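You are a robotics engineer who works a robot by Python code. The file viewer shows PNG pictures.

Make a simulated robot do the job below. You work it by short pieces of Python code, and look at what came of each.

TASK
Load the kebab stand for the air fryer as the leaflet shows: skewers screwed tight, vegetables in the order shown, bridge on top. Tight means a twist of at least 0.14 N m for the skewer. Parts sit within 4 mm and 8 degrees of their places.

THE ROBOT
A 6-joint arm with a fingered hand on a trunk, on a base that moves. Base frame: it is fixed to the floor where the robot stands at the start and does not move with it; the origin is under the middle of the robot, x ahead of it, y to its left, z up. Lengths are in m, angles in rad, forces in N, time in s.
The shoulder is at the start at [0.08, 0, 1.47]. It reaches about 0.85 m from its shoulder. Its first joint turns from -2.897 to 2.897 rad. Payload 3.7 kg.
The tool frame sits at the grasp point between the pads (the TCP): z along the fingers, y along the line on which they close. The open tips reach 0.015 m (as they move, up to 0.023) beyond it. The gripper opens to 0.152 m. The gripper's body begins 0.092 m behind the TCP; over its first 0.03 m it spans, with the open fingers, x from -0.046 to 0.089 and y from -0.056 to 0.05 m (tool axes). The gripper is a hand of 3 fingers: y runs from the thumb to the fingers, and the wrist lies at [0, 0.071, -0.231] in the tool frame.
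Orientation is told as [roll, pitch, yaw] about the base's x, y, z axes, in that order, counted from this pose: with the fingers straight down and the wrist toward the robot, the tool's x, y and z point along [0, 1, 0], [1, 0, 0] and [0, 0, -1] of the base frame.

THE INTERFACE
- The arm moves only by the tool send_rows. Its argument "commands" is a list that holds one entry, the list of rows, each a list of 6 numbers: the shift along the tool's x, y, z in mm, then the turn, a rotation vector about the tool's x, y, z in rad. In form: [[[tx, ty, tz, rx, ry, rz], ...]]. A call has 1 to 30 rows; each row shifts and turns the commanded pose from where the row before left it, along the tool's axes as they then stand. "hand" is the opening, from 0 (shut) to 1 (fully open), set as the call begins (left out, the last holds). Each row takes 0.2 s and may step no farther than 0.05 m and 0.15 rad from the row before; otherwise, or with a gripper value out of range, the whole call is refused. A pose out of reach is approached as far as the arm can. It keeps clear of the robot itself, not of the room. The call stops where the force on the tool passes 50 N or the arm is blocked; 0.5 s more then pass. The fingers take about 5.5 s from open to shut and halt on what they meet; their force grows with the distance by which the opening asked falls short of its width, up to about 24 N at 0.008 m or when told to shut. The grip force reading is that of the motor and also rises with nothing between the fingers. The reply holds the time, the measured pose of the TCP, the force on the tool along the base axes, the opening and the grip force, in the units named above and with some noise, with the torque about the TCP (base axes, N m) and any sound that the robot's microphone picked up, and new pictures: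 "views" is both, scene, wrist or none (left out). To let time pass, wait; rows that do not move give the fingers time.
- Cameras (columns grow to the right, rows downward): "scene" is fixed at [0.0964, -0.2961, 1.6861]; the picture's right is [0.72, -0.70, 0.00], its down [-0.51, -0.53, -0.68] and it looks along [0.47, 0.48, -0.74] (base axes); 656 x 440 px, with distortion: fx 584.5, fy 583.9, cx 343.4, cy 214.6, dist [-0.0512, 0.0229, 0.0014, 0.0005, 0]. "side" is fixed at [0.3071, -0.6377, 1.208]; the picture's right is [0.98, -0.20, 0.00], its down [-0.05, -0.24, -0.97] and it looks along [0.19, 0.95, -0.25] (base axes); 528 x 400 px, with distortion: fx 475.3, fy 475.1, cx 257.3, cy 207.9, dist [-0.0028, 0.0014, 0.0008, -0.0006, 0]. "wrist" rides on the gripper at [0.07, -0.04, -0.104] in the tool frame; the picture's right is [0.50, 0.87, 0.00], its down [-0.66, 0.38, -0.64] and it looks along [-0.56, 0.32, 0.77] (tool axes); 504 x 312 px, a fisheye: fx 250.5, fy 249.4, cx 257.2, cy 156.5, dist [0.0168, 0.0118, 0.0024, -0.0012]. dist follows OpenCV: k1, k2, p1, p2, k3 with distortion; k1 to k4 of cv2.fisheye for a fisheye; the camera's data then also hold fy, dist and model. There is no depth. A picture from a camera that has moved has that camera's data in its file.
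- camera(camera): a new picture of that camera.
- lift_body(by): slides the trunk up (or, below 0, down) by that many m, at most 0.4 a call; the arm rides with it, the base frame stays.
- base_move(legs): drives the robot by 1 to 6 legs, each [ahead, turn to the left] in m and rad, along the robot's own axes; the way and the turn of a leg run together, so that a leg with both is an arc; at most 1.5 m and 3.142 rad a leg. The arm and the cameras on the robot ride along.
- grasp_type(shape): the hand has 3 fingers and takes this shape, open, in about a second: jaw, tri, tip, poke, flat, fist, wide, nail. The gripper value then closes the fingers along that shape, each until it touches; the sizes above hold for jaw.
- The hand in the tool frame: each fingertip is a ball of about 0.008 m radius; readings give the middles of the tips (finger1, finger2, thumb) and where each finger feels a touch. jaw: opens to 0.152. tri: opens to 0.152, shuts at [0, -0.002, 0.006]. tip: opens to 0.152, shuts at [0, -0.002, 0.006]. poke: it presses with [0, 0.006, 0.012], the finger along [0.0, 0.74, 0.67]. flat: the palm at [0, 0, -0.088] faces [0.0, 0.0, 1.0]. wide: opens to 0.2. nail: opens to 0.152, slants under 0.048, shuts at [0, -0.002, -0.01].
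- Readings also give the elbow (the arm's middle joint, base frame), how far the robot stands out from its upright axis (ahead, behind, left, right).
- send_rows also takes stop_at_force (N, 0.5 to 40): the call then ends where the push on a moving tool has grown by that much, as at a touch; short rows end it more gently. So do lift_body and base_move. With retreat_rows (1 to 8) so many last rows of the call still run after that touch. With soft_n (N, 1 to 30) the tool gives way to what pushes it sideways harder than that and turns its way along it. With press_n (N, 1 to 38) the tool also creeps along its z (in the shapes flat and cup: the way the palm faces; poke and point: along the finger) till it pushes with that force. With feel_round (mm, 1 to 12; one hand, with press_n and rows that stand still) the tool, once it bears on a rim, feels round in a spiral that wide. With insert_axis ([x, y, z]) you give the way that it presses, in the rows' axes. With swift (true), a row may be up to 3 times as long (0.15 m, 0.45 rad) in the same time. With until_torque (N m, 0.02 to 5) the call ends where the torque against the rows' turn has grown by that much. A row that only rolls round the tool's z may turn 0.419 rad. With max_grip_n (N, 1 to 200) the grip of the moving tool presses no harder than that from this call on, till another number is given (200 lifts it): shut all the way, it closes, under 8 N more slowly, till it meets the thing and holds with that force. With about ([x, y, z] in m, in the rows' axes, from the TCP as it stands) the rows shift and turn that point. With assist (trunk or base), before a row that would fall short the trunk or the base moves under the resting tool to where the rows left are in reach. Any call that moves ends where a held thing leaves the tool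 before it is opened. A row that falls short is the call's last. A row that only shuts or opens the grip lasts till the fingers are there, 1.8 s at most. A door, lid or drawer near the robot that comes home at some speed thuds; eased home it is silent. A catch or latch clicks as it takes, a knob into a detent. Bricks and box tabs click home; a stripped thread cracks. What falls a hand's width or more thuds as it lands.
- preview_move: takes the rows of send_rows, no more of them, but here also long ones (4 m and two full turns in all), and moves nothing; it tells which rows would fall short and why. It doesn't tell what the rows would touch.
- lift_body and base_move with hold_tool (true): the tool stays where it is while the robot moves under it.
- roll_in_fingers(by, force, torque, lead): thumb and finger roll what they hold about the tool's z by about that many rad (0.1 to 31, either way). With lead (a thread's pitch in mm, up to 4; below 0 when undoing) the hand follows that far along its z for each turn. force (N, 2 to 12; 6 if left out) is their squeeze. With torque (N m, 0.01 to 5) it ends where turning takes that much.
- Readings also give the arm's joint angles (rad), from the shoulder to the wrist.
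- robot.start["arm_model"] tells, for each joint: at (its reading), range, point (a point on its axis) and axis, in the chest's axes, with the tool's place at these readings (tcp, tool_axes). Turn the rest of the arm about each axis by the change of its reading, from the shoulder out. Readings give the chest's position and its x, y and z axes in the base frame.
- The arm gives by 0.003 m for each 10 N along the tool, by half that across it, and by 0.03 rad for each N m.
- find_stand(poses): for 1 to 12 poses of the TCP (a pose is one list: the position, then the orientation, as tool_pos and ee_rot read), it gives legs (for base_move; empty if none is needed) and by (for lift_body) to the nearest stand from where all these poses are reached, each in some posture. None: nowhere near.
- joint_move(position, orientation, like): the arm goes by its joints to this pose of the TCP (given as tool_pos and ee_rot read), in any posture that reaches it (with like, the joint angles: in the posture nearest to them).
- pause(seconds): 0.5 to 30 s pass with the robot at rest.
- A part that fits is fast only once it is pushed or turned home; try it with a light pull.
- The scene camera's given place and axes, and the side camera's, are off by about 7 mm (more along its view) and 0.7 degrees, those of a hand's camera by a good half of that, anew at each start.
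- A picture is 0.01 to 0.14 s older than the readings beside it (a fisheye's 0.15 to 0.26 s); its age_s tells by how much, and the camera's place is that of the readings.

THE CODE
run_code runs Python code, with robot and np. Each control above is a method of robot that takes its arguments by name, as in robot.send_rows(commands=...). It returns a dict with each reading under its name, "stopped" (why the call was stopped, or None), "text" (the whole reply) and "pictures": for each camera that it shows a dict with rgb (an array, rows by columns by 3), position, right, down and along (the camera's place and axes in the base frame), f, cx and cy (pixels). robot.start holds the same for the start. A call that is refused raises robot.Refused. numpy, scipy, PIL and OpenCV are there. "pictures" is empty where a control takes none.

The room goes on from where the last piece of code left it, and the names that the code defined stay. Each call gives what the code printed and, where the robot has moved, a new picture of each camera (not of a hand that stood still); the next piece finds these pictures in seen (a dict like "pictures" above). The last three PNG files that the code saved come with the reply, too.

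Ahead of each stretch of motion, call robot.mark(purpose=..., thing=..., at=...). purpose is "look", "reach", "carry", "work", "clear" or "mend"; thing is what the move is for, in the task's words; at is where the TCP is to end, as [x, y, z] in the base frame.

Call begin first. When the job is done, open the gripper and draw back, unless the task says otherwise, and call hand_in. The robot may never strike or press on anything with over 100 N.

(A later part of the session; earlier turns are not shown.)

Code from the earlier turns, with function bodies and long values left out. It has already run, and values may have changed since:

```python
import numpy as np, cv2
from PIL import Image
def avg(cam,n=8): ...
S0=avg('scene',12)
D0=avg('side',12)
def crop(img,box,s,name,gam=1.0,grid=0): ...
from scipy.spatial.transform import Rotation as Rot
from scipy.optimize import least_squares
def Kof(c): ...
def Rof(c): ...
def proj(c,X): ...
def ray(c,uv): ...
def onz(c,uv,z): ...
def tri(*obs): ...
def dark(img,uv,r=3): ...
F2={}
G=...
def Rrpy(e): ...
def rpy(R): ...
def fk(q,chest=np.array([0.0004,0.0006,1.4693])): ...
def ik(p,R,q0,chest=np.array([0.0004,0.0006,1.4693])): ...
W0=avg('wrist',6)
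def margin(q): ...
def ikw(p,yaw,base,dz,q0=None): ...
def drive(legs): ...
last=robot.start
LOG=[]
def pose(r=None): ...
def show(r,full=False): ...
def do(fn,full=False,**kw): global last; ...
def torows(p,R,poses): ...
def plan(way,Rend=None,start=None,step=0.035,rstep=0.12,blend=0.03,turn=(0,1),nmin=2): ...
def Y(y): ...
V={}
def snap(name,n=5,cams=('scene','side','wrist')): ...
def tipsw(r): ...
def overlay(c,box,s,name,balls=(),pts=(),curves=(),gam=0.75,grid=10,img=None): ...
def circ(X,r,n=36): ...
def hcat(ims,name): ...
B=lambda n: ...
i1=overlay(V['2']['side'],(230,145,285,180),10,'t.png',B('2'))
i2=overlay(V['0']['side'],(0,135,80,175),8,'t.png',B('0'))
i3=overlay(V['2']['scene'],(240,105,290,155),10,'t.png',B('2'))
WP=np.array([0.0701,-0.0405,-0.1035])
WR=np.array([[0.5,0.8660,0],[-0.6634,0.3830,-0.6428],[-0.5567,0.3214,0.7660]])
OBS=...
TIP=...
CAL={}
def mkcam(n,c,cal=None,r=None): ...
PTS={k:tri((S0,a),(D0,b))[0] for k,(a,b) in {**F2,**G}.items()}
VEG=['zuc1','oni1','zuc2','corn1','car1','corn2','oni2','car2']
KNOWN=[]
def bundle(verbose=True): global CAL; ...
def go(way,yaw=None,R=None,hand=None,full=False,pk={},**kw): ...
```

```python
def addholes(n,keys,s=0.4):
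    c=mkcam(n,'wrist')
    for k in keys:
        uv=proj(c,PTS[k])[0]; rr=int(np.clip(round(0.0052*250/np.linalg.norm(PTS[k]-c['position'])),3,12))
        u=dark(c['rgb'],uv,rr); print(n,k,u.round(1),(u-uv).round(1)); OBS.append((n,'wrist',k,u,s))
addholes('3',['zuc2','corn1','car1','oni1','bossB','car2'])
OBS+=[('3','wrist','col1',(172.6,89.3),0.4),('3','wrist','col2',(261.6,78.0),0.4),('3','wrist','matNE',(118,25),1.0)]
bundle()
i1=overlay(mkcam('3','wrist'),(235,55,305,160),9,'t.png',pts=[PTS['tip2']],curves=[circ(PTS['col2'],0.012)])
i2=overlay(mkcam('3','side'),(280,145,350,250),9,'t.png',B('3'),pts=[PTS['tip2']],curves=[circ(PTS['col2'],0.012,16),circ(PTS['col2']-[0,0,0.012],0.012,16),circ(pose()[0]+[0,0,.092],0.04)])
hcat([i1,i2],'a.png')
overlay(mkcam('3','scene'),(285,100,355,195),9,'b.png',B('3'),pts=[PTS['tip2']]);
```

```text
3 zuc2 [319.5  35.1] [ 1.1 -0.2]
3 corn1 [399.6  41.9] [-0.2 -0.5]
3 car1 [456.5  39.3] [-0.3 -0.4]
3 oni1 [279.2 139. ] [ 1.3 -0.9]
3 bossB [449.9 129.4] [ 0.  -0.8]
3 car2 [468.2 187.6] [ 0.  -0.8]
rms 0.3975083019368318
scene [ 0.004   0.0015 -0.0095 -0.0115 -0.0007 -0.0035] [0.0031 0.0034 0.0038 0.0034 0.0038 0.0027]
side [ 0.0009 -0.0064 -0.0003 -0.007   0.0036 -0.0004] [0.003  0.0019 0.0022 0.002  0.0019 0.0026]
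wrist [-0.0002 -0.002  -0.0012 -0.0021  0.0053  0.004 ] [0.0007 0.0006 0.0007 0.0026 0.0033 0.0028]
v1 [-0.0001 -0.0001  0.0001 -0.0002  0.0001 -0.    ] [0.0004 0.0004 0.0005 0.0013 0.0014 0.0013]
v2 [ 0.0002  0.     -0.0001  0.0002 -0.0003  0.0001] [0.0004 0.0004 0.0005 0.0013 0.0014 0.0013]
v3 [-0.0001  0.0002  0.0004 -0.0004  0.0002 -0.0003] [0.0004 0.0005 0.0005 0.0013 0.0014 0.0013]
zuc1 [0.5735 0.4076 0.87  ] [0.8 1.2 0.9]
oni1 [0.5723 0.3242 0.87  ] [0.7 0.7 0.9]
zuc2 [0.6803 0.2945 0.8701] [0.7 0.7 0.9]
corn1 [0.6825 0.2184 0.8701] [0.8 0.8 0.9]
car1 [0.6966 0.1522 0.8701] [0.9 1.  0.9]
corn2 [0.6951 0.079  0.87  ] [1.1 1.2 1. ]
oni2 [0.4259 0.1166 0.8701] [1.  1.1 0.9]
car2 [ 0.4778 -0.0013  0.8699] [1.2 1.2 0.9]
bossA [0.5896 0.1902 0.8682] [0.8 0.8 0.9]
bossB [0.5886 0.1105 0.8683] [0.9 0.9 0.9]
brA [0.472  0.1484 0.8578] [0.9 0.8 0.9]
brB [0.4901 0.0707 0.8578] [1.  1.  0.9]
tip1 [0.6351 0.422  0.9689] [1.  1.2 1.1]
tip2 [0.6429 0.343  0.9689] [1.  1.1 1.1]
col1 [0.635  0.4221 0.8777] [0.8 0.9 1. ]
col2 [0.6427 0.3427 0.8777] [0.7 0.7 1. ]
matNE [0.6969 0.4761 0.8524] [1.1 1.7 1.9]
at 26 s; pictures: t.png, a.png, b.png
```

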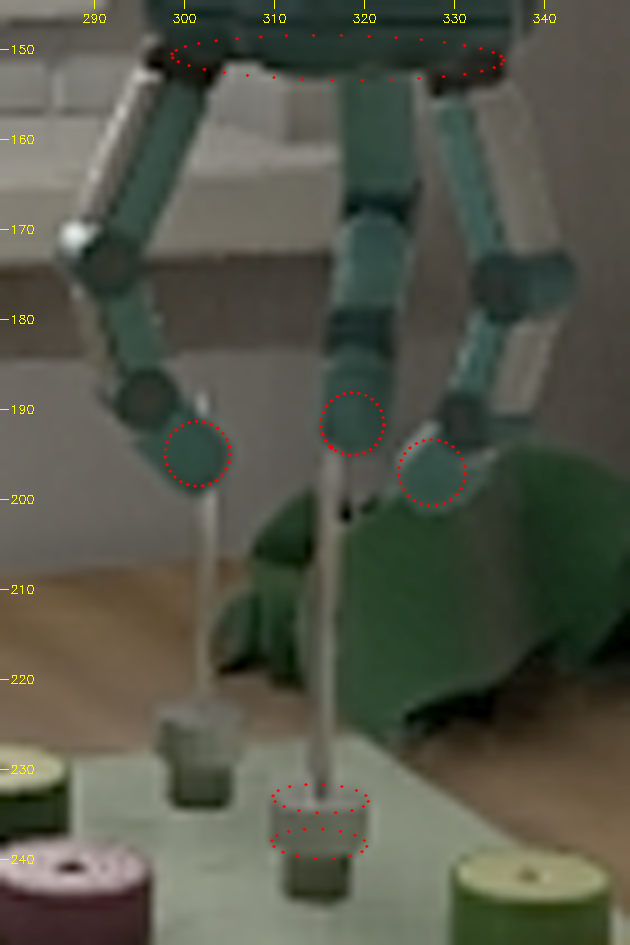

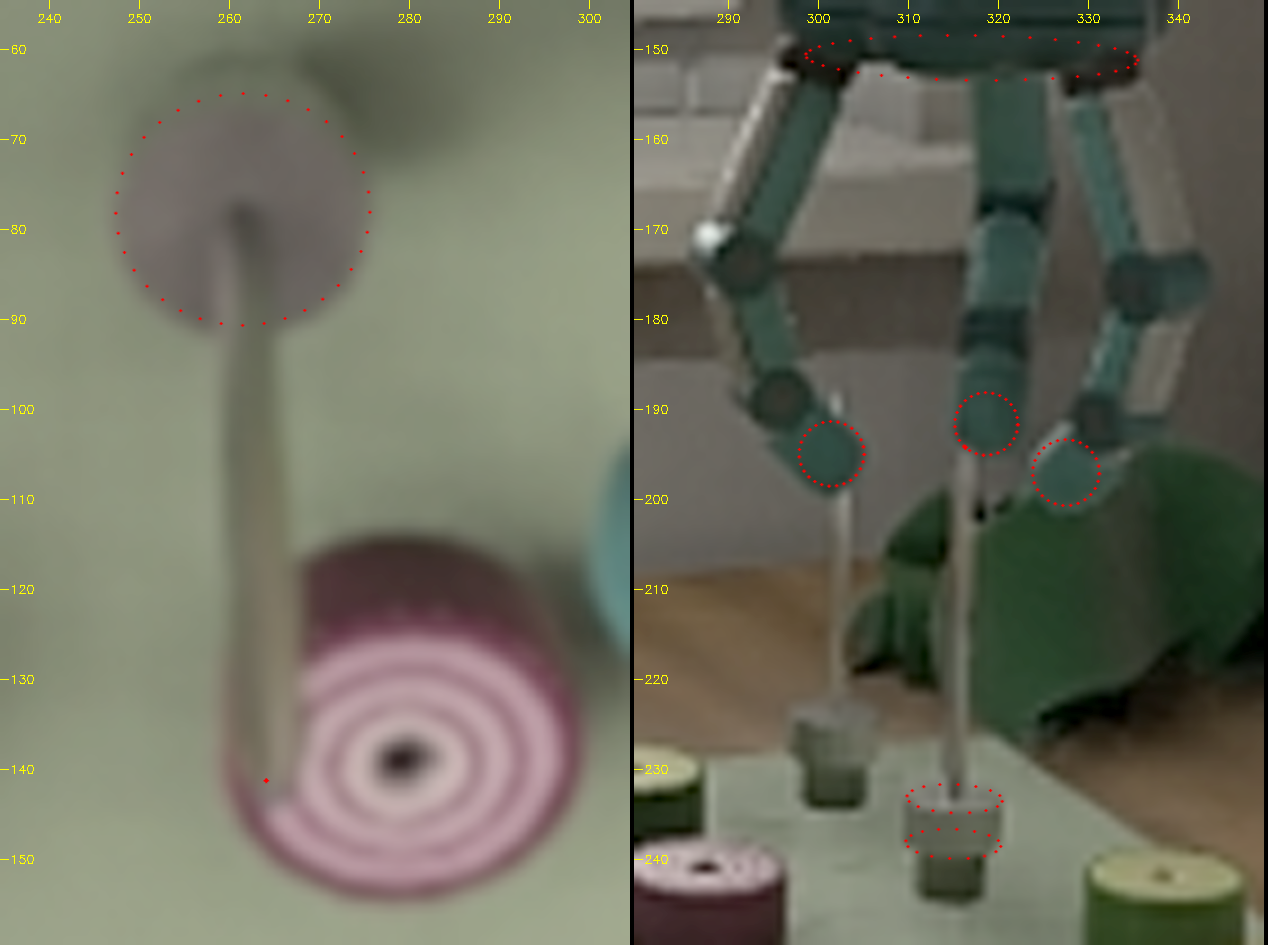

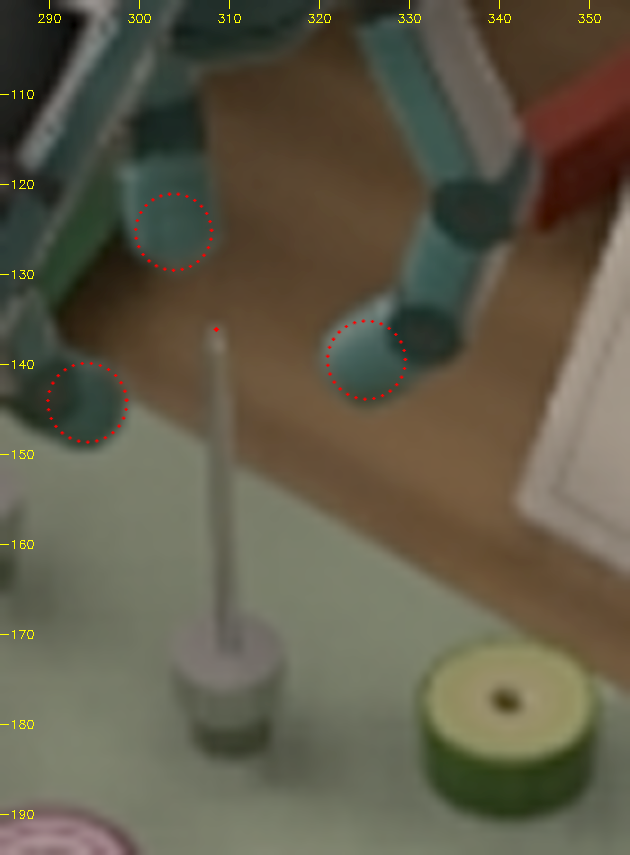

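```python
TIP+=[('3','scene',0,(325.2,139.4),.6),('3','scene',1,(293.8,144.3),.6),('3','scene',2,(303.9,124.7),.6),('3','side',0,(327.6,197.0),.6),('3','side',1,(301.3,195.0),.6),('3','side',2,(319.2,191.2),.6)]
go([[0.6428,0.3428,0.891]],yaw=-2.1,hand=0.24,pk=dict(step=0.025))
go([[0.6428,0.3428,0.8792]],yaw=-2.1,pk=dict(step=0.003),stop_at_force=2.5,full=True)
v=snap('4')
i1=overlay(mkcam('4','wrist'),(190,90,330,312),4,'t.png',pts=[PTS['tip2']],curves=[circ(PTS['col2'],0.012)])
i2=overlay(mkcam('4','side'),(280,175,350,255),10,'t.png',B('4'),pts=[PTS['tip2']])
hcat([i1,i2],'t.png')
```

```text
t 27.1 stop None pos [0.6436, 0.3428, 0.8912] rot [0.004, 0.0, -2.107] F [-0.1, 0.0, 0.7] T [0.0, 0.0, -0.03] w 0.036 g 0.0
clock: 28.6
tool_pos: [0.6449, 0.343, 0.8789]
ee_rot: [0.003, 0.002, -2.098]
wrist_force: [0.2, 0.3, -0.6]
ft_torque: [-0.01, 0.0, -0.02]
grip_width: 0.036
grasp_force: 0.0
shape: tip
fingertips: [[0.0227, 0.0126, 0.0061], [-0.0222, 0.0137, 0.0063], [-0.0003, -0.027, 0.0069]]
joint angles: [0.394, 0.66, 0.0, 1.077, 0.489, -1.23, 2.33]
elbow: [0.3538, 0.2117, 1.1016]
joints allow a turn about the tool's z of: [0.524, -0.873]
trunk travel left (down, up): [-0.71, 0.13]
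robot x, y, heading: [0.0647, 0.0929, 0.675]
stands out: [0.697, 0.268, 0.304, 0.304]
chest position: [0.0642, 0.0948, 1.3499]
chest axes: [[0.7812, 0.6243, -0.0001], [-0.6243, 0.7812, 0.0001], [0.0001, 0.0, 1.0]]
at 29 s; pictures: scene, wrist, side, t.png
```

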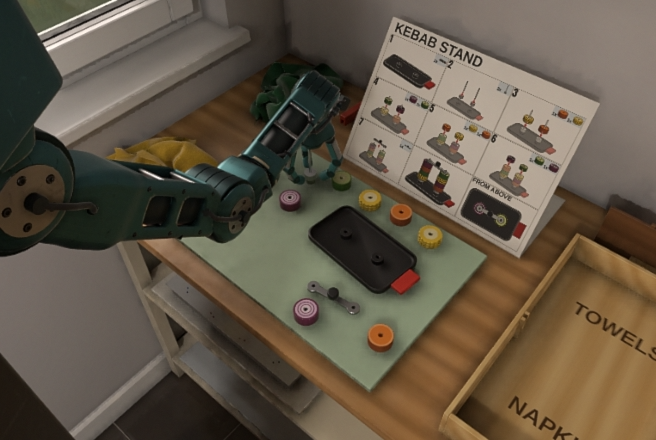

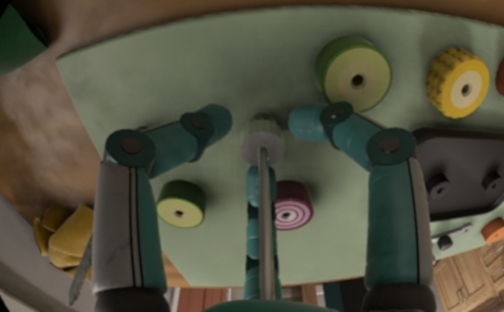

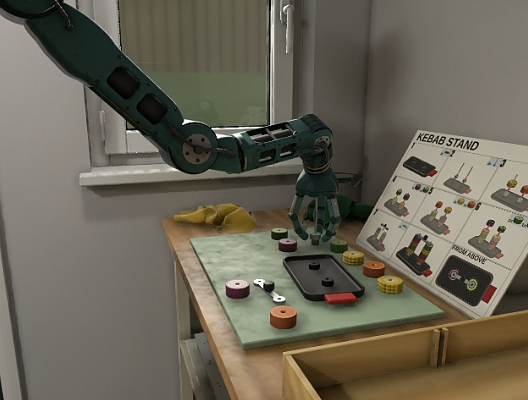

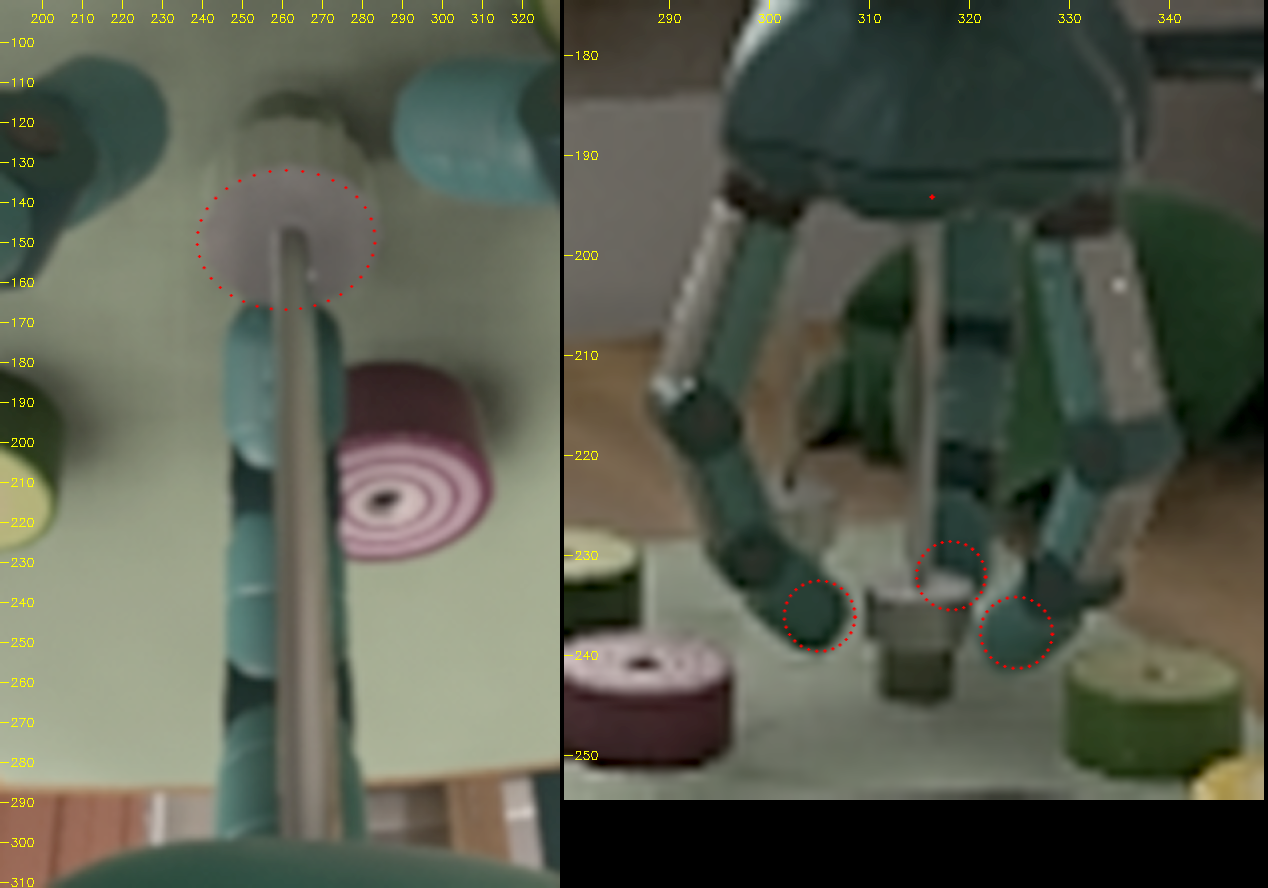

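```python
for i in range(5):
    p=robot.camera(camera='wrist')['pictures']['wrist']; print(p['position'],p['right'],p['along'])
for n in '01234':
    p,R=pose(V[n]['last']); c=V[n]['wrist']; print(n,R.T@(c['position']-p),Rot.from_matrix(WR.T@Rof(c)@R).as_rotvec())
    r=V[n]['last']; P_,R_,_=fk(r['joint angles'],np.zeros(3)); Rc=np.array(r['chest axes']).T; print('   fk',Rc@P_+r['chest position']-p, rpy(Rc@R_)-np.array(r['ee_rot']))
addholes('4',['zuc2','corn1','oni1','zuc1','bossA','bossB'],0.5)
OBS+=[('4','wrist','col2',(261.8,149.2),0.5)]
bundle()
```

```text
[0.7237 0.3425 0.9833] [-0.0033 -1.      0.0028] [-0.6409  0.     -0.7677]
[0.7237 0.3425 0.9833] [-0.0033 -1.      0.0028] [-0.6409  0.     -0.7677]
[0.7237 0.3425 0.9833] [-0.0033 -1.      0.0028] [-0.6409  0.     -0.7677]
[0.7237 0.3425 0.9833] [-0.0033 -1.      0.0028] [-0.6409  0.     -0.7677]
[0.7237 0.3425 0.9833] [-0.0033 -1.      0.0028] [-0.6409  0.     -0.7677]
0 [ 0.0701 -0.0419 -0.1031] [ 0.0012 -0.0007 -0.0011]
   fk [-0.0004  0.0001 -0.0002] [ 0.0001  0.0005 -0.0006]
1 [ 0.0703 -0.0395 -0.1033] [-0.0009 -0.0008  0.0009]
   fk [ 0.0007 -0.0013 -0.0009] [ 0.0008  0.0012 -0.0006]
2 [ 0.0701 -0.0407 -0.1031] [ 0.0023 -0.0005  0.0004]
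   fk [0.0002 0.0001 0.0001] [ 0.0006 -0.0013 -0.0002]
3 [ 0.0694 -0.0398 -0.1028] [-0.0004 -0.0015 -0.0004]
   fk [0.0006 0.0013 0.0008] [0.0015 0.0031 0.0001]
4 [ 0.0687 -0.0394 -0.1041] [ 0.0031 -0.0006  0.0003]
   fk [-0.0001  0.0009  0.0011] [ 0.0021 -0.0008  0.0014]
4 zuc2 [357.1  79.9] [ 1.2 -2.8]
4 corn1 [464.7  89.1] [-0.2 -2.1]
4 oni1 [285.4 214.6] [ 0.5 -2.2]
4 zuc1 [178.8 212.6] [ 1.8 -2.4]
4 bossA [439.3 190.5] [ 0.1 -1.5]
4 bossB [493.6 185.8] [-0.3 -1.2]
  tip 2 side 0 [-0.09 -1.06]
rms 0.4474520158332462
scene [ 0.0028  0.0021 -0.0089 -0.0125 -0.001  -0.0046] [0.003  0.0031 0.0036 0.0032 0.0035 0.0025]
side [ 0.0001 -0.0075 -0.0003 -0.0071  0.0039 -0.0011] [0.0028 0.0016 0.0021 0.0019 0.0016 0.0025]
wrist [-0.0002 -0.002  -0.0015 -0.0014  0.0049  0.0042] [0.0006 0.0005 0.0006 0.0023 0.0025 0.0026]
v1 [-0.     -0.0001  0.     -0.0001  0.      0.    ] [0.0004 0.0004 0.0005 0.0013 0.0014 0.0013]
v2 [ 0.0003 -0.     -0.0001  0.0003 -0.0004  0.0001] [0.0004 0.0004 0.0005 0.0013 0.0014 0.0013]
v3 [ 0.0001  0.0001  0.0001 -0.0003 -0.0001 -0.0004] [0.0004 0.0004 0.0004 0.0013 0.0014 0.0012]
v4 [-0.0005  0.0004  0.0005 -0.0002  0.0004  0.    ] [0.0004 0.0004 0.0004 0.0014 0.0015 0.0013]
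zuc1 [0.5737 0.4071 0.8694] [0.6 0.7 0.6]
oni1 [0.5724 0.3242 0.8694] [0.5 0.5 0.6]
zuc2 [0.6807 0.2942 0.8695] [0.5 0.5 0.6]
corn1 [0.6827 0.2181 0.8695] [0.6 0.6 0.6]
car1 [0.6968 0.1518 0.8695] [0.7 0.8 0.6]
corn2 [0.6953 0.0786 0.8694] [1.  1.  0.7]
oni2 [0.4257 0.1165 0.8695] [0.9 1.  0.7]
car2 [ 0.4776 -0.0016  0.8693] [1.1 1.  0.7]
bossA [0.5896 0.19   0.8677] [0.7 0.6 0.6]
bossB [0.5886 0.1102 0.8677] [0.8 0.7 0.6]
brA [0.4718 0.1482 0.8572] [0.8 0.7 0.7]
brB [0.4899 0.0704 0.8572] [0.9 0.8 0.7]
tip1 [0.6354 0.422  0.9684] [0.9 1.1 1. ]
tip2 [0.643  0.3429 0.9684] [0.9 1.  1. ]
col1 [0.6353 0.4221 0.8776] [0.6 0.7 0.8]
col2 [0.6427 0.3427 0.8777] [0.6 0.5 0.8]
matNE [0.6973 0.4764 0.8517] [1.  1.6 1.7]
at 29 s; pictures: none, as the robot has not moved
```

```python
def fused(r):
    p,R=np.array(r['tool_pos'],float),Rrpy(r['ee_rot'])
    P_,R_,_=fk(r['joint angles'],np.zeros(3)); Rc=np.array(r['chest axes']).T; u,s,vt=np.linalg.svd(Rc@R_)
    return 0.6*p+0.4*(Rc@P_+r['chest position']), Rot.from_matrix([R,u@vt]).mean().as_matrix()
def pose(r=None): return fused(r or last)
EST=[pose()]
def do(fn,full=False,**kw):
    global last
    r=getattr(robot,fn)(**kw); LOG.append((fn,kw,r))
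    if 'tool_pos' in r:
        last=r; pm,Rm=fused(r)
        if fn=='send_rows' and r['stopped'] is None and not any(k in kw for k in('press_n','soft_n','until_torque','about')):
            p,R=EST[0]
            for row in kw['commands'][0]: p=p+R@np.array(row[:3])/1000; R=R@Rot.from_rotvec(row[3:]).as_matrix()
            e=pm-p; er=Rot.from_matrix(Rm@R.T).as_rotvec(); K=0.4 if np.linalg.norm(e)<0.004 else 1
            print('   off mm',(e*1000).round(1),er.round(3))
            EST[0]=(p+K*e,Rot.from_rotvec(K*er).as_matrix()@R)
        elif fn!='pause': EST[0]=(pm,Rm)
    show(r,full); return r
def go(way,yaw=None,R=None,hand=None,full=False,pk={},tail=0,head=0,**kw):
    Rend=R if R is not None else (Y(yaw) if yaw is not None else None)
    rows=[[0.]*6]*head+plan(way,Rend,start=EST[0],**pk)+[[0.]*6]*tail
    if hand is not None: kw['hand']=hand
    return do('send_rows',commands=[rows],full=full,**kw)
def tipcentre(r=None):
    T=np.array((r or last)['fingertips']); A=2*(T[1:,:2]-T[0,:2]); b=(T[1:,:2]**2).sum(1)-(T[0,:2]**2).sum(); c=np.linalg.solve(A,b)
    return c,np.linalg.norm(T[0,:2]-c),T[:,2].mean()
go([[0.6428,0.3428,0.8792]],yaw=-2.1,hand=0.0,max_grip_n=15,tail=5,full=True)
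print(tipcentre())
v=snap('5')
i1=overlay(mkcam('5','wrist'),(190,90,330,312),4,'t.png',pts=[PTS['tip2']],curves=[circ(PTS['col2'],0.012)])
i2=overlay(mkcam('5','side'),(280,175,350,255),10,'t.png',B('5'),pts=[PTS['tip2']])
hcat([i1,i2],'t.png')
```

```text
off mm [-1.3 -0.   0.2] [0.005 0.002 0.002]
clock: 30.3
tool_pos: [0.6414, 0.3426, 0.8794]
ee_rot: [-0.005, 0.003, -2.098]
wrist_force: [0.3, -0.5, 0.0]
mean force: [0.24, 0.19, 0.12]
ft_torque: [0.04, 0.04, 0.0]
grip_width: 0.0221
grasp_force: 15.6
shape: tip
fingertips: [[0.016, 0.0092, 0.0052], [-0.0156, 0.0087, 0.0048], [-0.0008, -0.0172, 0.0054]]
touch: [[0.0126, 0.0071, 0.0061], [-0.0101, 0.0064, 0.0045], [0.0012, -0.0121, 0.0046]]
joint angles: [0.398, 0.651, 0.0, 1.091, 0.497, -1.239, 2.334]
elbow: [0.3524, 0.2062, 1.1013]
joints allow a turn about the tool's z of: [0.524, -0.873]
trunk travel left (down, up): [-0.71, 0.13]
robot x, y, heading: [0.0647, 0.0929, 0.675]
stands out: [0.694, 0.268, 0.304, 0.304]
chest position: [0.0643, 0.0949, 1.3499]
chest axes: [[0.7812, 0.6243, -0.0002], [-0.6243, 0.7812, 0.0001], [0.0002, 0.0001, 1.0]]
(array([0.0003, 0.0006]), np.float64(0.01786115896400675), np.float64(0.005133333333333333))
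at 30 s; pictures: scene, wrist, side, t.png
```

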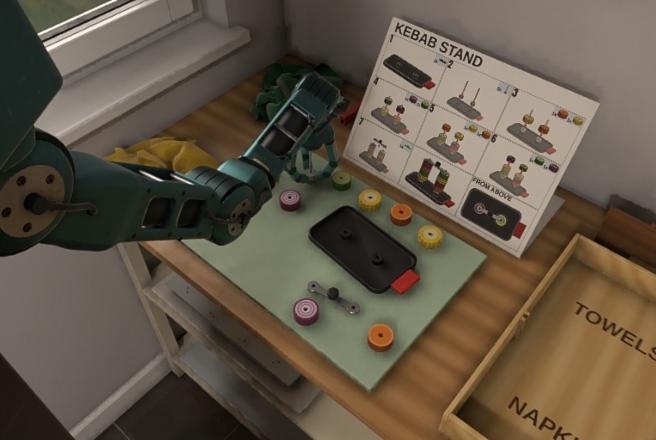

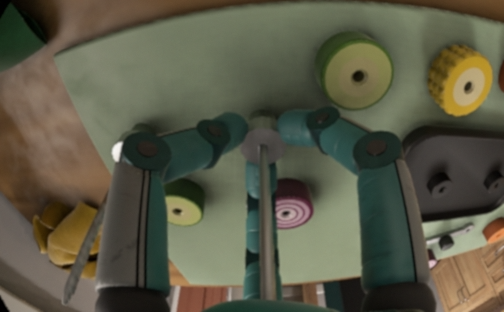

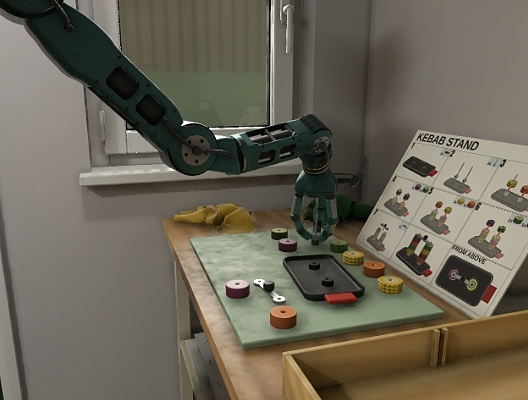

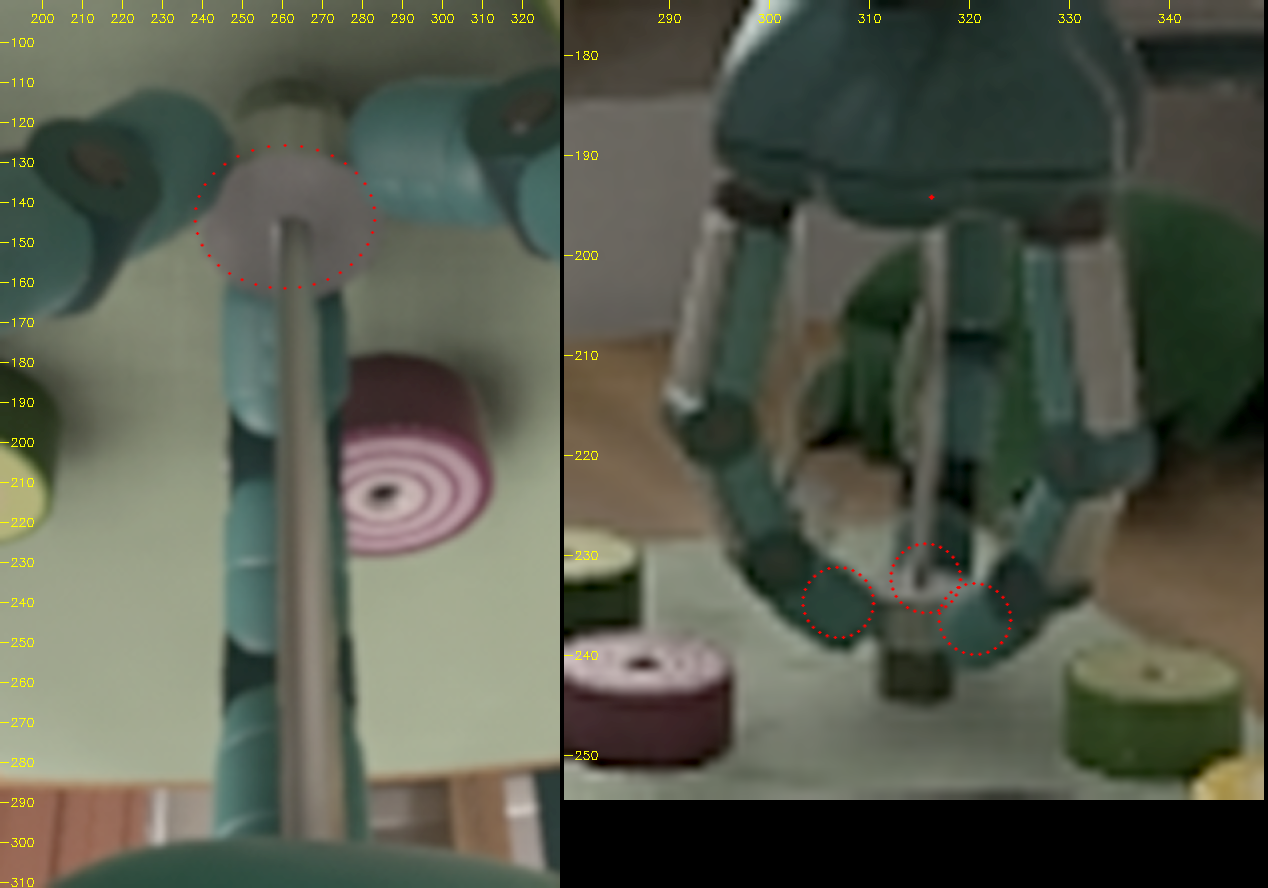

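```python
robot.mark(purpose='carry',thing='first skewer',at=[0.5886,0.1102,0.889])
p=EST[0][0]
go([p+[0,0,0.02]],pk=dict(step=0.006),stop_at_force=8)
if last['stopped'] is None:
    go([[p[0],p[1],0.935],[0.5886,0.1102,0.935],[0.5886,0.1102,0.902]],yaw=-2.1,pk=dict(step=0.03,blend=0.03),tail=2,full=True)
v=snap('6')
p=pose()[0]
def around(c,X,w,h,dy=0):
    u,v_=proj(c,X)[0]; u=int(u); v_=int(v_)+dy; return (max(u-w,0),max(v_-h,0),u+w,v_+h)
def look3(n,X,pts=(),curves=(),wbox=(200,70,320,230),ws=5,w=30,h=40,dy=-15,s=10,gam=0.65):
    i1=overlay(mkcam(n,'wrist'),wbox,ws,'t.png',pts=pts,curves=curves,gam=gam)
    c=mkcam(n,'side'); i2=overlay(c,around(c,X,w,h,dy),s,'t.png',pts=pts,gam=gam)
    c=mkcam(n,'scene'); i3=overlay(c,around(c,X,w,h,dy),s,'t.png',pts=pts,gam=gam)
    hcat([i1,i2,i3],'t.png')
look3('6',PTS['bossB'],pts=[PTS['bossB'],p-[0,0,0.0255],p+[0,0,0.07]])
```

```text
off mm [-1.2 -0.4 -0.1] [0.003 0.    0.002]
t 32.0 stop None pos [0.6408, 0.342, 0.8992] rot [-0.003, 0.003, -2.098] F [0.0, 0.1, -0.5] T [0.01, 0.02, -0.02] w 0.0216 g 15.1
   off mm [-2.  -0.2 -0.3] [-0.004  0.    -0.004]
clock: 35.3
tool_pos: [0.586, 0.1096, 0.9016]
ee_rot: [0.002, -0.003, -2.103]
wrist_force: [-1.1, 0.0, 0.4]
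mean force: [-0.29, -0.02, -0.6]
ft_torque: [0.0, 0.0, -0.01]
grip_width: 0.022
grasp_force: 14.8
shape: tip
fingertips: [[0.016, 0.0092, 0.0052], [-0.0151, 0.009, 0.0058], [-0.0008, -0.0172, 0.0054]]
touch: [[0.0123, 0.0069, 0.0055], [-0.01, 0.0065, 0.0061], [0.0011, -0.0126, 0.0052]]
joint angles: [0.892, 0.456, 0.0, 1.532, 0.66, -1.7, 2.072]
elbow: [0.3027, 0.1067, 1.0584]
joints allow a turn about the tool's z of: [0.873, -0.524]
trunk travel left (down, up): [-0.71, 0.13]
robot x, y, heading: [0.0647, 0.0929, 0.675]
stands out: [0.507, 0.268, 0.304, 0.397]
chest position: [0.0643, 0.0949, 1.3499]
chest axes: [[0.7812, 0.6243, -0.0002], [-0.6243, 0.7812, 0.0001], [0.0002, 0.0, 1.0]]
at 35 s; pictures: scene, wrist, side, t.png
```

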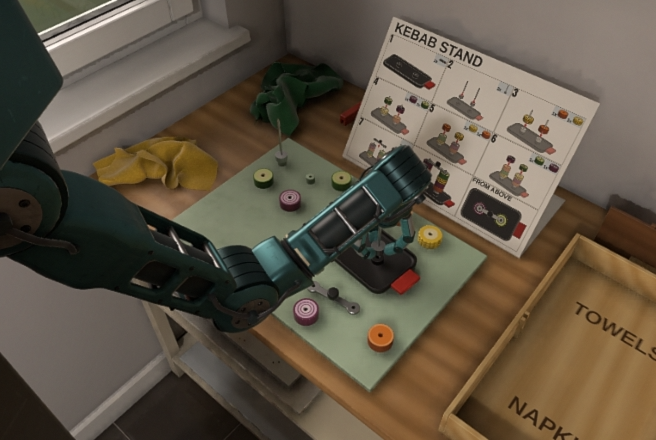

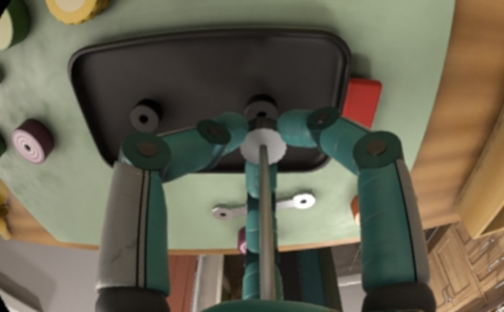

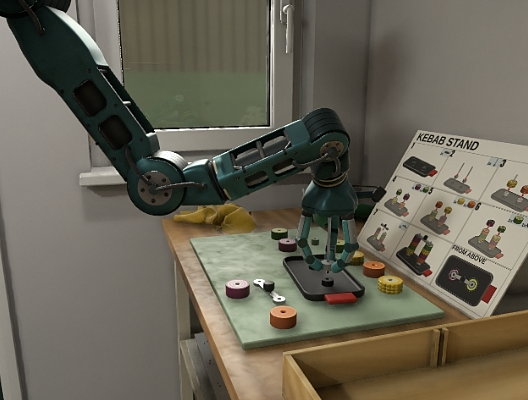

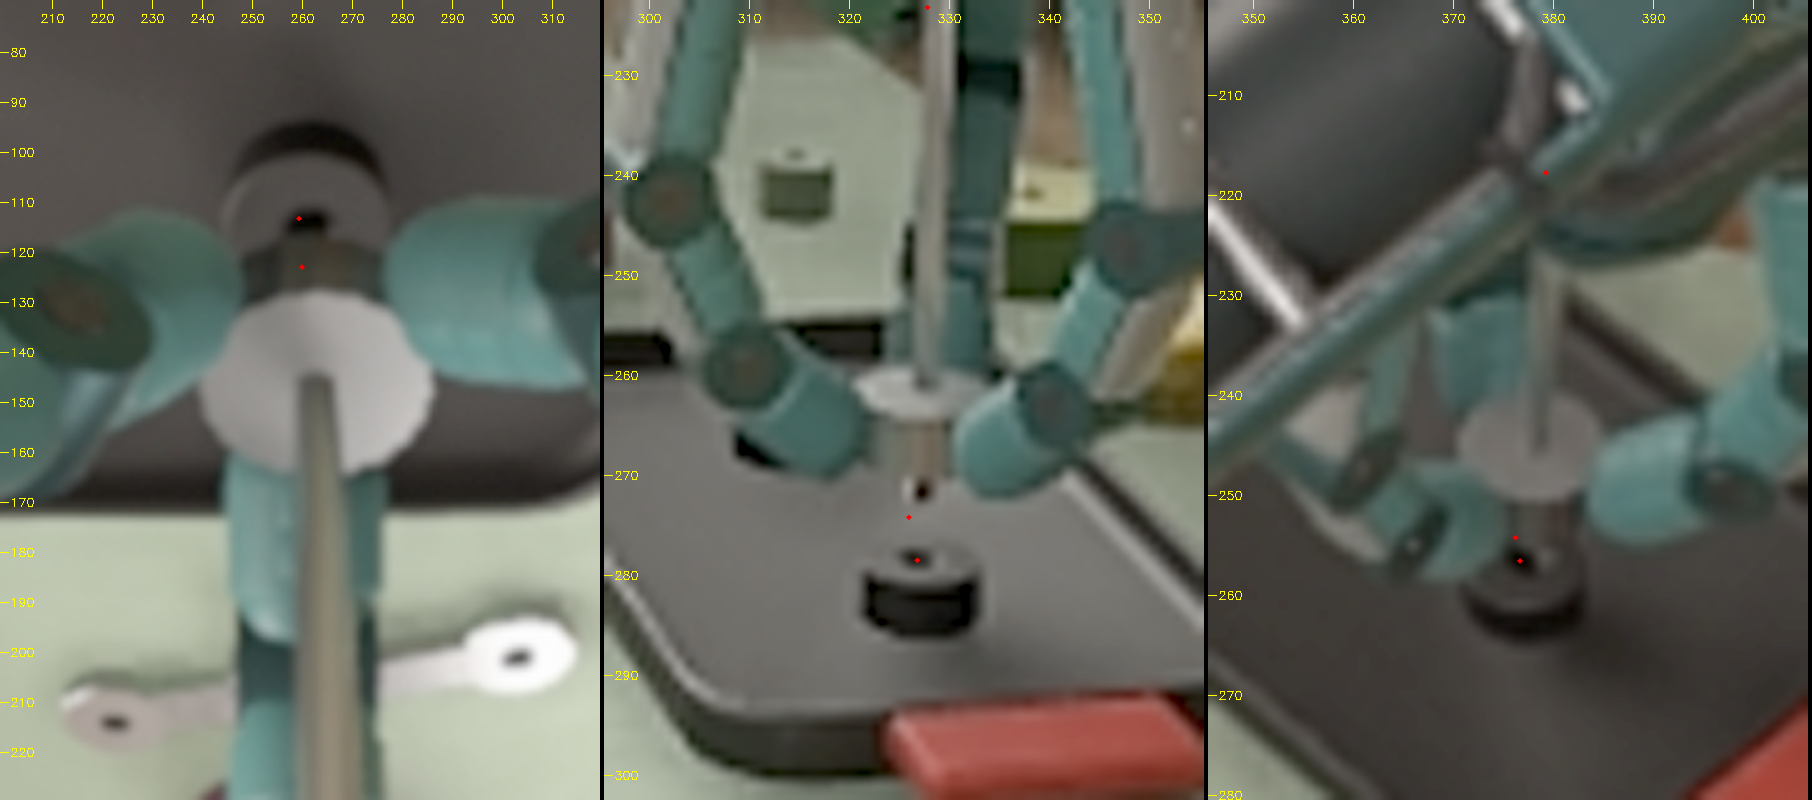

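```python
addholes('6',['bossA','brA','brB','oni1'],0.5)
OBS+=[('6','wrist','bossB',(260.5,113.6),0.6)]
addholes('5',['zuc2','corn1','oni1','zuc1','bossA','bossB'],0.5)
bundle()
cw,cs,cc=[mkcam('6',c) for c in('wrist','side','scene')]
print('collar',*tri((cw,(262.9,146.4)),(cs,(327.2,261.9)),(cc,(377.7,244.9))))
print('collar fixed cams',*tri((cs,(327.2,261.9)),(cc,(377.7,244.9))))
print('boss',*tri((cw,(260.5,113.6)),(cs,(327.1,278.4)),(cc,(377.1,256.8))))
print(pose()[0],EST[0][0])
def rodline(c,uv0,uv1):
    n=np.cross(ray(c,uv0),ray(c,uv1)); return n/np.linalg.norm(n)
n1=rodline(cw,(263,150),(266.7,228)); n2=rodline(cs,(327.4,260),(328.8,223)); d=np.cross(n1,n2); print(d/d[2])
overlay(cw,(225,85,300,180),11,'t.png',curves=[circ(PTS['bossB'],0.0105),circ(PTS['bossB'],0.003,12)],gam=0.5);
```

```text
6 bossA [143.3 118.6] [1.5 2. ]
6 brA [222.5 214.2] [1.1 1.1]
6 brB [303.1 201.1] [0.5 1. ]
6 oni1 [ 27.2 147.1] [1.  2.4]
5 zuc2 [357.7  75.9] [0.5 0.6]
5 corn1 [467.4  86.3] [0.7 0.6]
5 oni1 [285.2 212.9] [0.2 0.6]
5 zuc1 [176.9 210.9] [-0.3  0.8]
5 bossA [440.7 188.7] [0.  0.1]
5 bossB [495.6 184.7] [0.  0.3]
rms 0.47313389077289164
scene [ 0.0015  0.0012 -0.0078 -0.0118 -0.0009 -0.0054] [0.0028 0.0027 0.0035 0.0029 0.0033 0.0022]
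side [-0.0018 -0.0077  0.0001 -0.0071  0.0032 -0.0026] [0.0024 0.0014 0.002  0.0019 0.0016 0.0021]
wrist [ 0.0002 -0.0022 -0.0015 -0.003   0.0039  0.0061] [0.0005 0.0005 0.0005 0.0018 0.0022 0.0021]
v1 [-0.0002 -0.      0.0001 -0.0002  0.0004 -0.0001] [0.0004 0.0004 0.0005 0.0013 0.0014 0.0013]
v2 [ 0.0002  0.     -0.0001  0.0005 -0.0004  0.0002] [0.0004 0.0004 0.0005 0.0013 0.0014 0.0013]
v3 [-0.0001 -0.0003  0.0003 -0.0006  0.     -0.0001] [0.0003 0.0003 0.0004 0.0013 0.0014 0.0012]
v4 [-0.0005  0.0002  0.0005  0.0004  0.0003  0.0002] [0.0003 0.0003 0.0004 0.0013 0.0015 0.0013]
v5 [ 0.0001  0.0001 -0.0002 -0.0002  0.0002  0.0005] [0.0003 0.0003 0.0003 0.0013 0.0015 0.0013]
v6 [ 0.0005  0.0004 -0.     -0.0004 -0.0004 -0.0013] [0.0005 0.0004 0.0004 0.0014 0.0015 0.0015]
zuc1 [0.5737 0.4074 0.8697] [0.5 0.6 0.6]
oni1 [0.572  0.3243 0.8697] [0.5 0.5 0.5]
zuc2 [0.6807 0.2941 0.8698] [0.5 0.5 0.6]
corn1 [0.6826 0.2179 0.8698] [0.5 0.6 0.6]
car1 [0.6966 0.1515 0.8699] [0.6 0.7 0.6]
corn2 [0.6949 0.0782 0.8698] [0.9 0.9 0.7]
oni2 [0.4252 0.1164 0.8698] [0.8 0.9 0.6]
car2 [ 0.4769 -0.0019  0.8697] [0.9 0.8 0.6]
bossA [0.5892 0.1897 0.8679] [0.5 0.5 0.6]
bossB [0.5883 0.1099 0.868 ] [0.6 0.5 0.6]
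brA [0.4714 0.148  0.8576] [0.7 0.6 0.6]
brB [0.4893 0.0702 0.8576] [0.7 0.6 0.6]
tip1 [0.6355 0.4223 0.9687] [0.9 1.  1. ]
tip2 [0.6431 0.3431 0.9688] [0.8 1.  1. ]
col1 [0.6355 0.4225 0.8779] [0.6 0.7 0.8]
col2 [0.6428 0.3428 0.8779] [0.6 0.5 0.8]
matNE [0.6976 0.4767 0.8519] [1.  1.5 1.7]
collar [0.5877 0.1094 0.9006] [array([-0.44, -0.06]), array([ 0.14, -0.21]), array([-0.  ,  0.31])]
collar fixed cams [0.5881 0.1101 0.9001] [array([ 0.19, -0.1 ]), array([-0.16,  0.16])]
boss [0.5888 0.1097 0.8679] [array([0.24, 0.39]), array([0.08, 0.24]), array([-0.09, -0.24])]
[0.5866 0.11   0.9017] [0.5878 0.1101 0.9019]
[-0.0014 -0.0043  1.    ]
at 35 s; pictures: t.png
```

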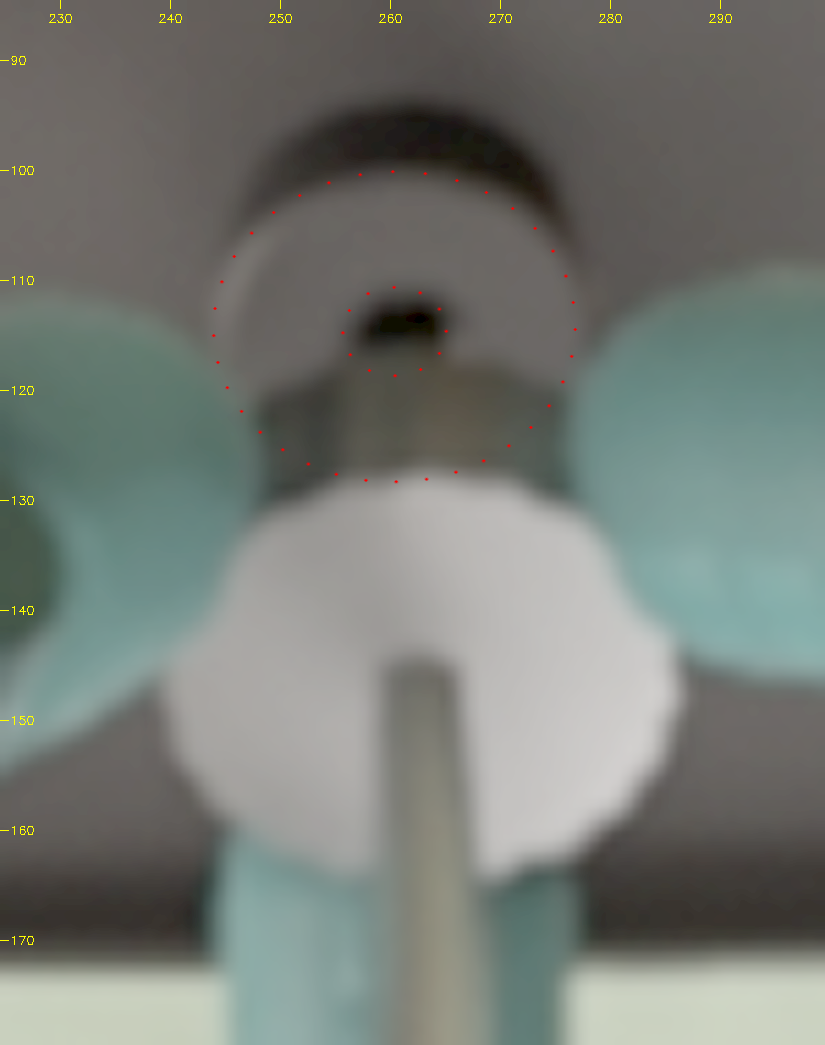

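```python
p=EST[0][0]
go([[p[0]+0.0004,p[1]+0.0001,0.892],[p[0]+0.0004,p[1]+0.0001,0.881]],pk=dict(step=0.002,blend=0.002),stop_at_force=3,full=True)
v=snap('7')
look3('7',PTS['bossB'],pts=[PTS['bossB']])
```

```text
clock: 38.2
tool_pos: [0.5866, 0.1104, 0.8858]
ee_rot: [0.002, -0.003, -2.103]
wrist_force: [0.3, -0.8, 0.6]
ft_torque: [0.02, 0.02, 0.0]
grip_width: 0.022
grasp_force: 15.1
shape: tip
fingertips: [[0.016, 0.0092, 0.0052], [-0.0146, 0.0088, 0.005], [-0.0008, -0.0172, 0.0054]]
touch: [[0.0123, 0.0069, 0.0045], [-0.0093, 0.0057, 0.0051], [0.0012, -0.0123, 0.005]]
joint angles: [0.894, 0.445, 0.0, 1.491, 0.656, -1.658, 2.039]
elbow: [0.3006, 0.1057, 1.0566]
joints allow a turn about the tool's z of: [0.873, -0.698]
trunk travel left (down, up): [-0.71, 0.13]
robot x, y, heading: [0.0647, 0.0929, 0.675]
stands out: [0.507, 0.268, 0.304, 0.397]
chest position: [0.0639, 0.0947, 1.3499]
chest axes: [[0.7812, 0.6243, 0.0002], [-0.6243, 0.7812, 0.0], [-0.0001, -0.0001, 1.0]]
stopped in row 12: the force on the tool changed by as much as was asked; the commanded pose now lies on the row's line, as far along as the tool got
at 38 s; pictures: scene, wrist, side, t.png
```

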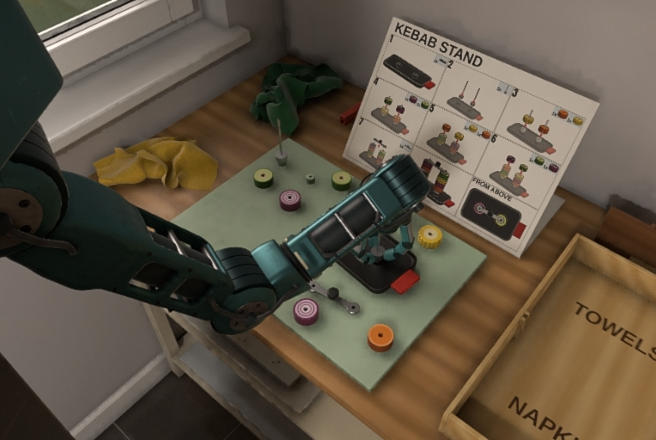

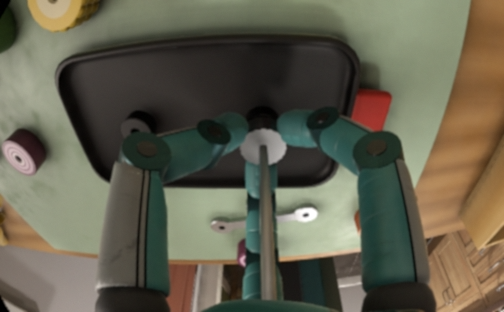

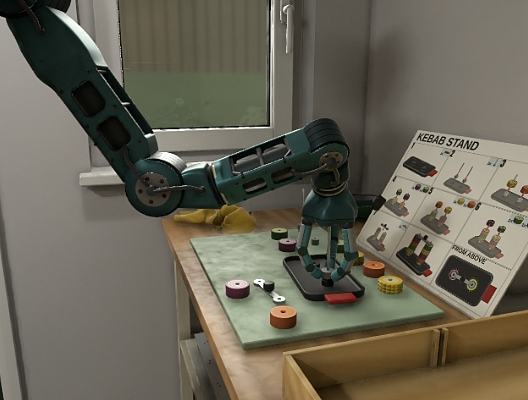

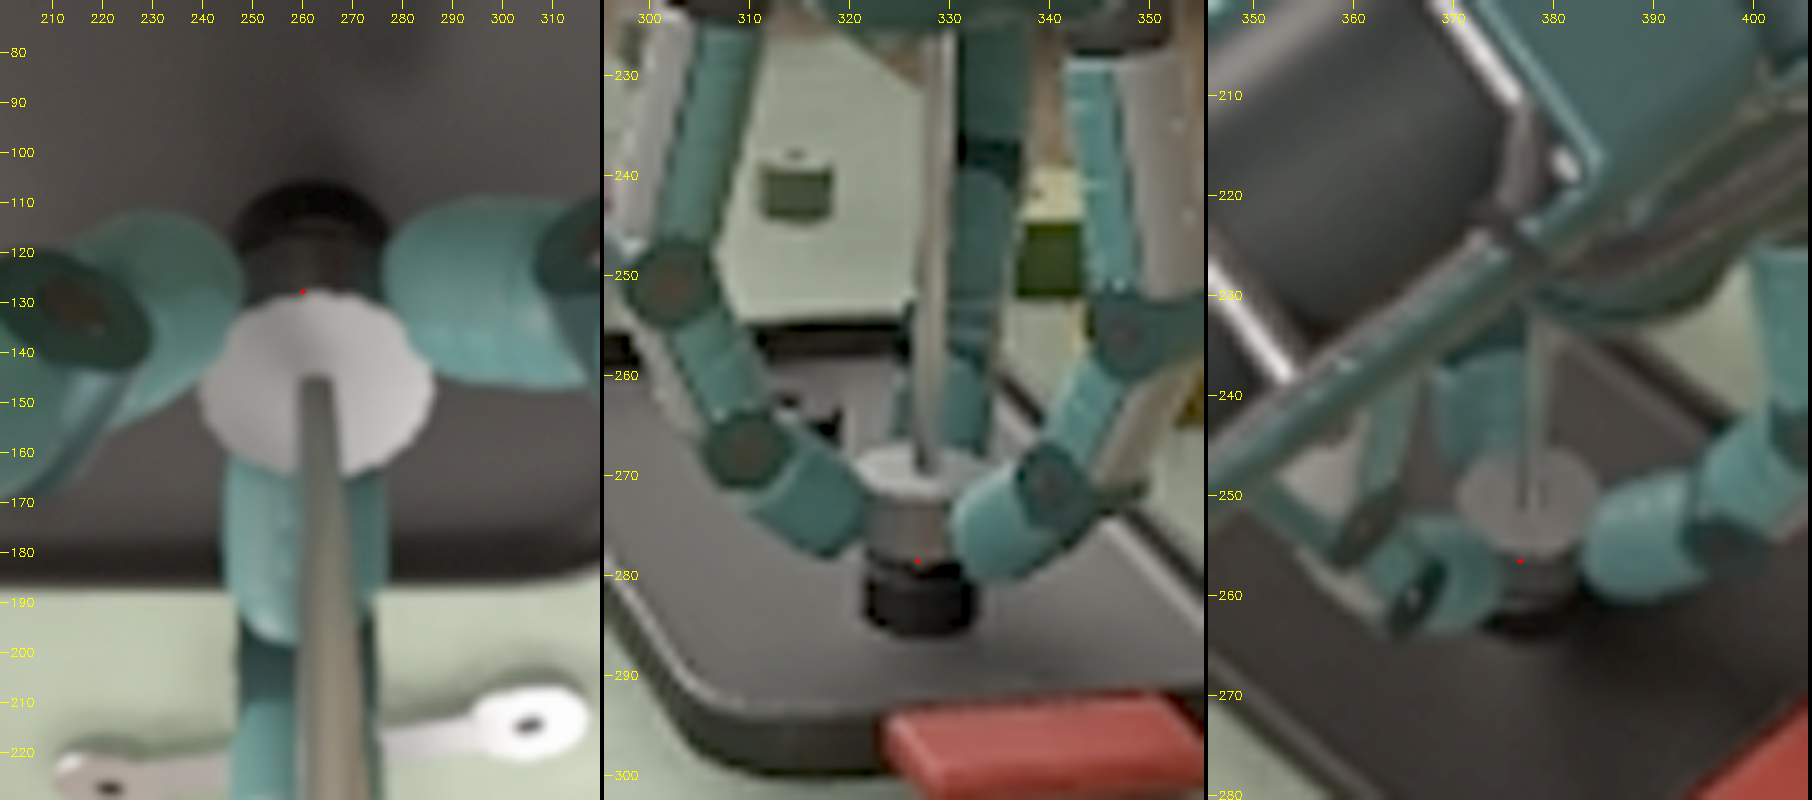

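```python
robot.mark(purpose='work',thing='first skewer',at=[0.588,0.110,0.8835])
do('roll_in_fingers',by=7.0,lead=1.0,torque=0.18,force=8,full=True)
v=snap('8')
look3('8',PTS['bossB'],pts=[PTS['bossB']])
```

```text
clock: 90.7
tool_pos: [0.5874, 0.1078, 0.8824]
ee_rot: [-0.024, 0.007, -1.967]
wrist_force: [-0.1, 0.6, 0.5]
mean force: [-0.19, 0.32, 0.46]
ft_torque: [-0.02, -0.02, -0.01]
grip_width: 0.0293
grasp_force: 0.0
shape: tip
fingertips: [[0.0209, 0.0118, 0.0073], [-0.021, 0.0123, 0.0065], [0.0002, -0.0239, 0.0064]]
joint angles: [0.909, 0.489, 0.0, 1.4, 0.709, -1.728, 1.915]
elbow: [0.3109, 0.1015, 1.0622]
trunk travel left (down, up): [-0.71, 0.13]
robot x, y, heading: [0.0647, 0.0929, 0.675]
stands out: [0.515, 0.268, 0.304, 0.416]
chest position: [0.0641, 0.0947, 1.3499]
chest axes: [[0.7812, 0.6242, 0.0], [-0.6242, 0.7812, 0.0001], [0.0, -0.0001, 1.0]]
fingers rolled: 6.999
strokes: 10
at 91 s; pictures: scene, wrist, side, t.png
```

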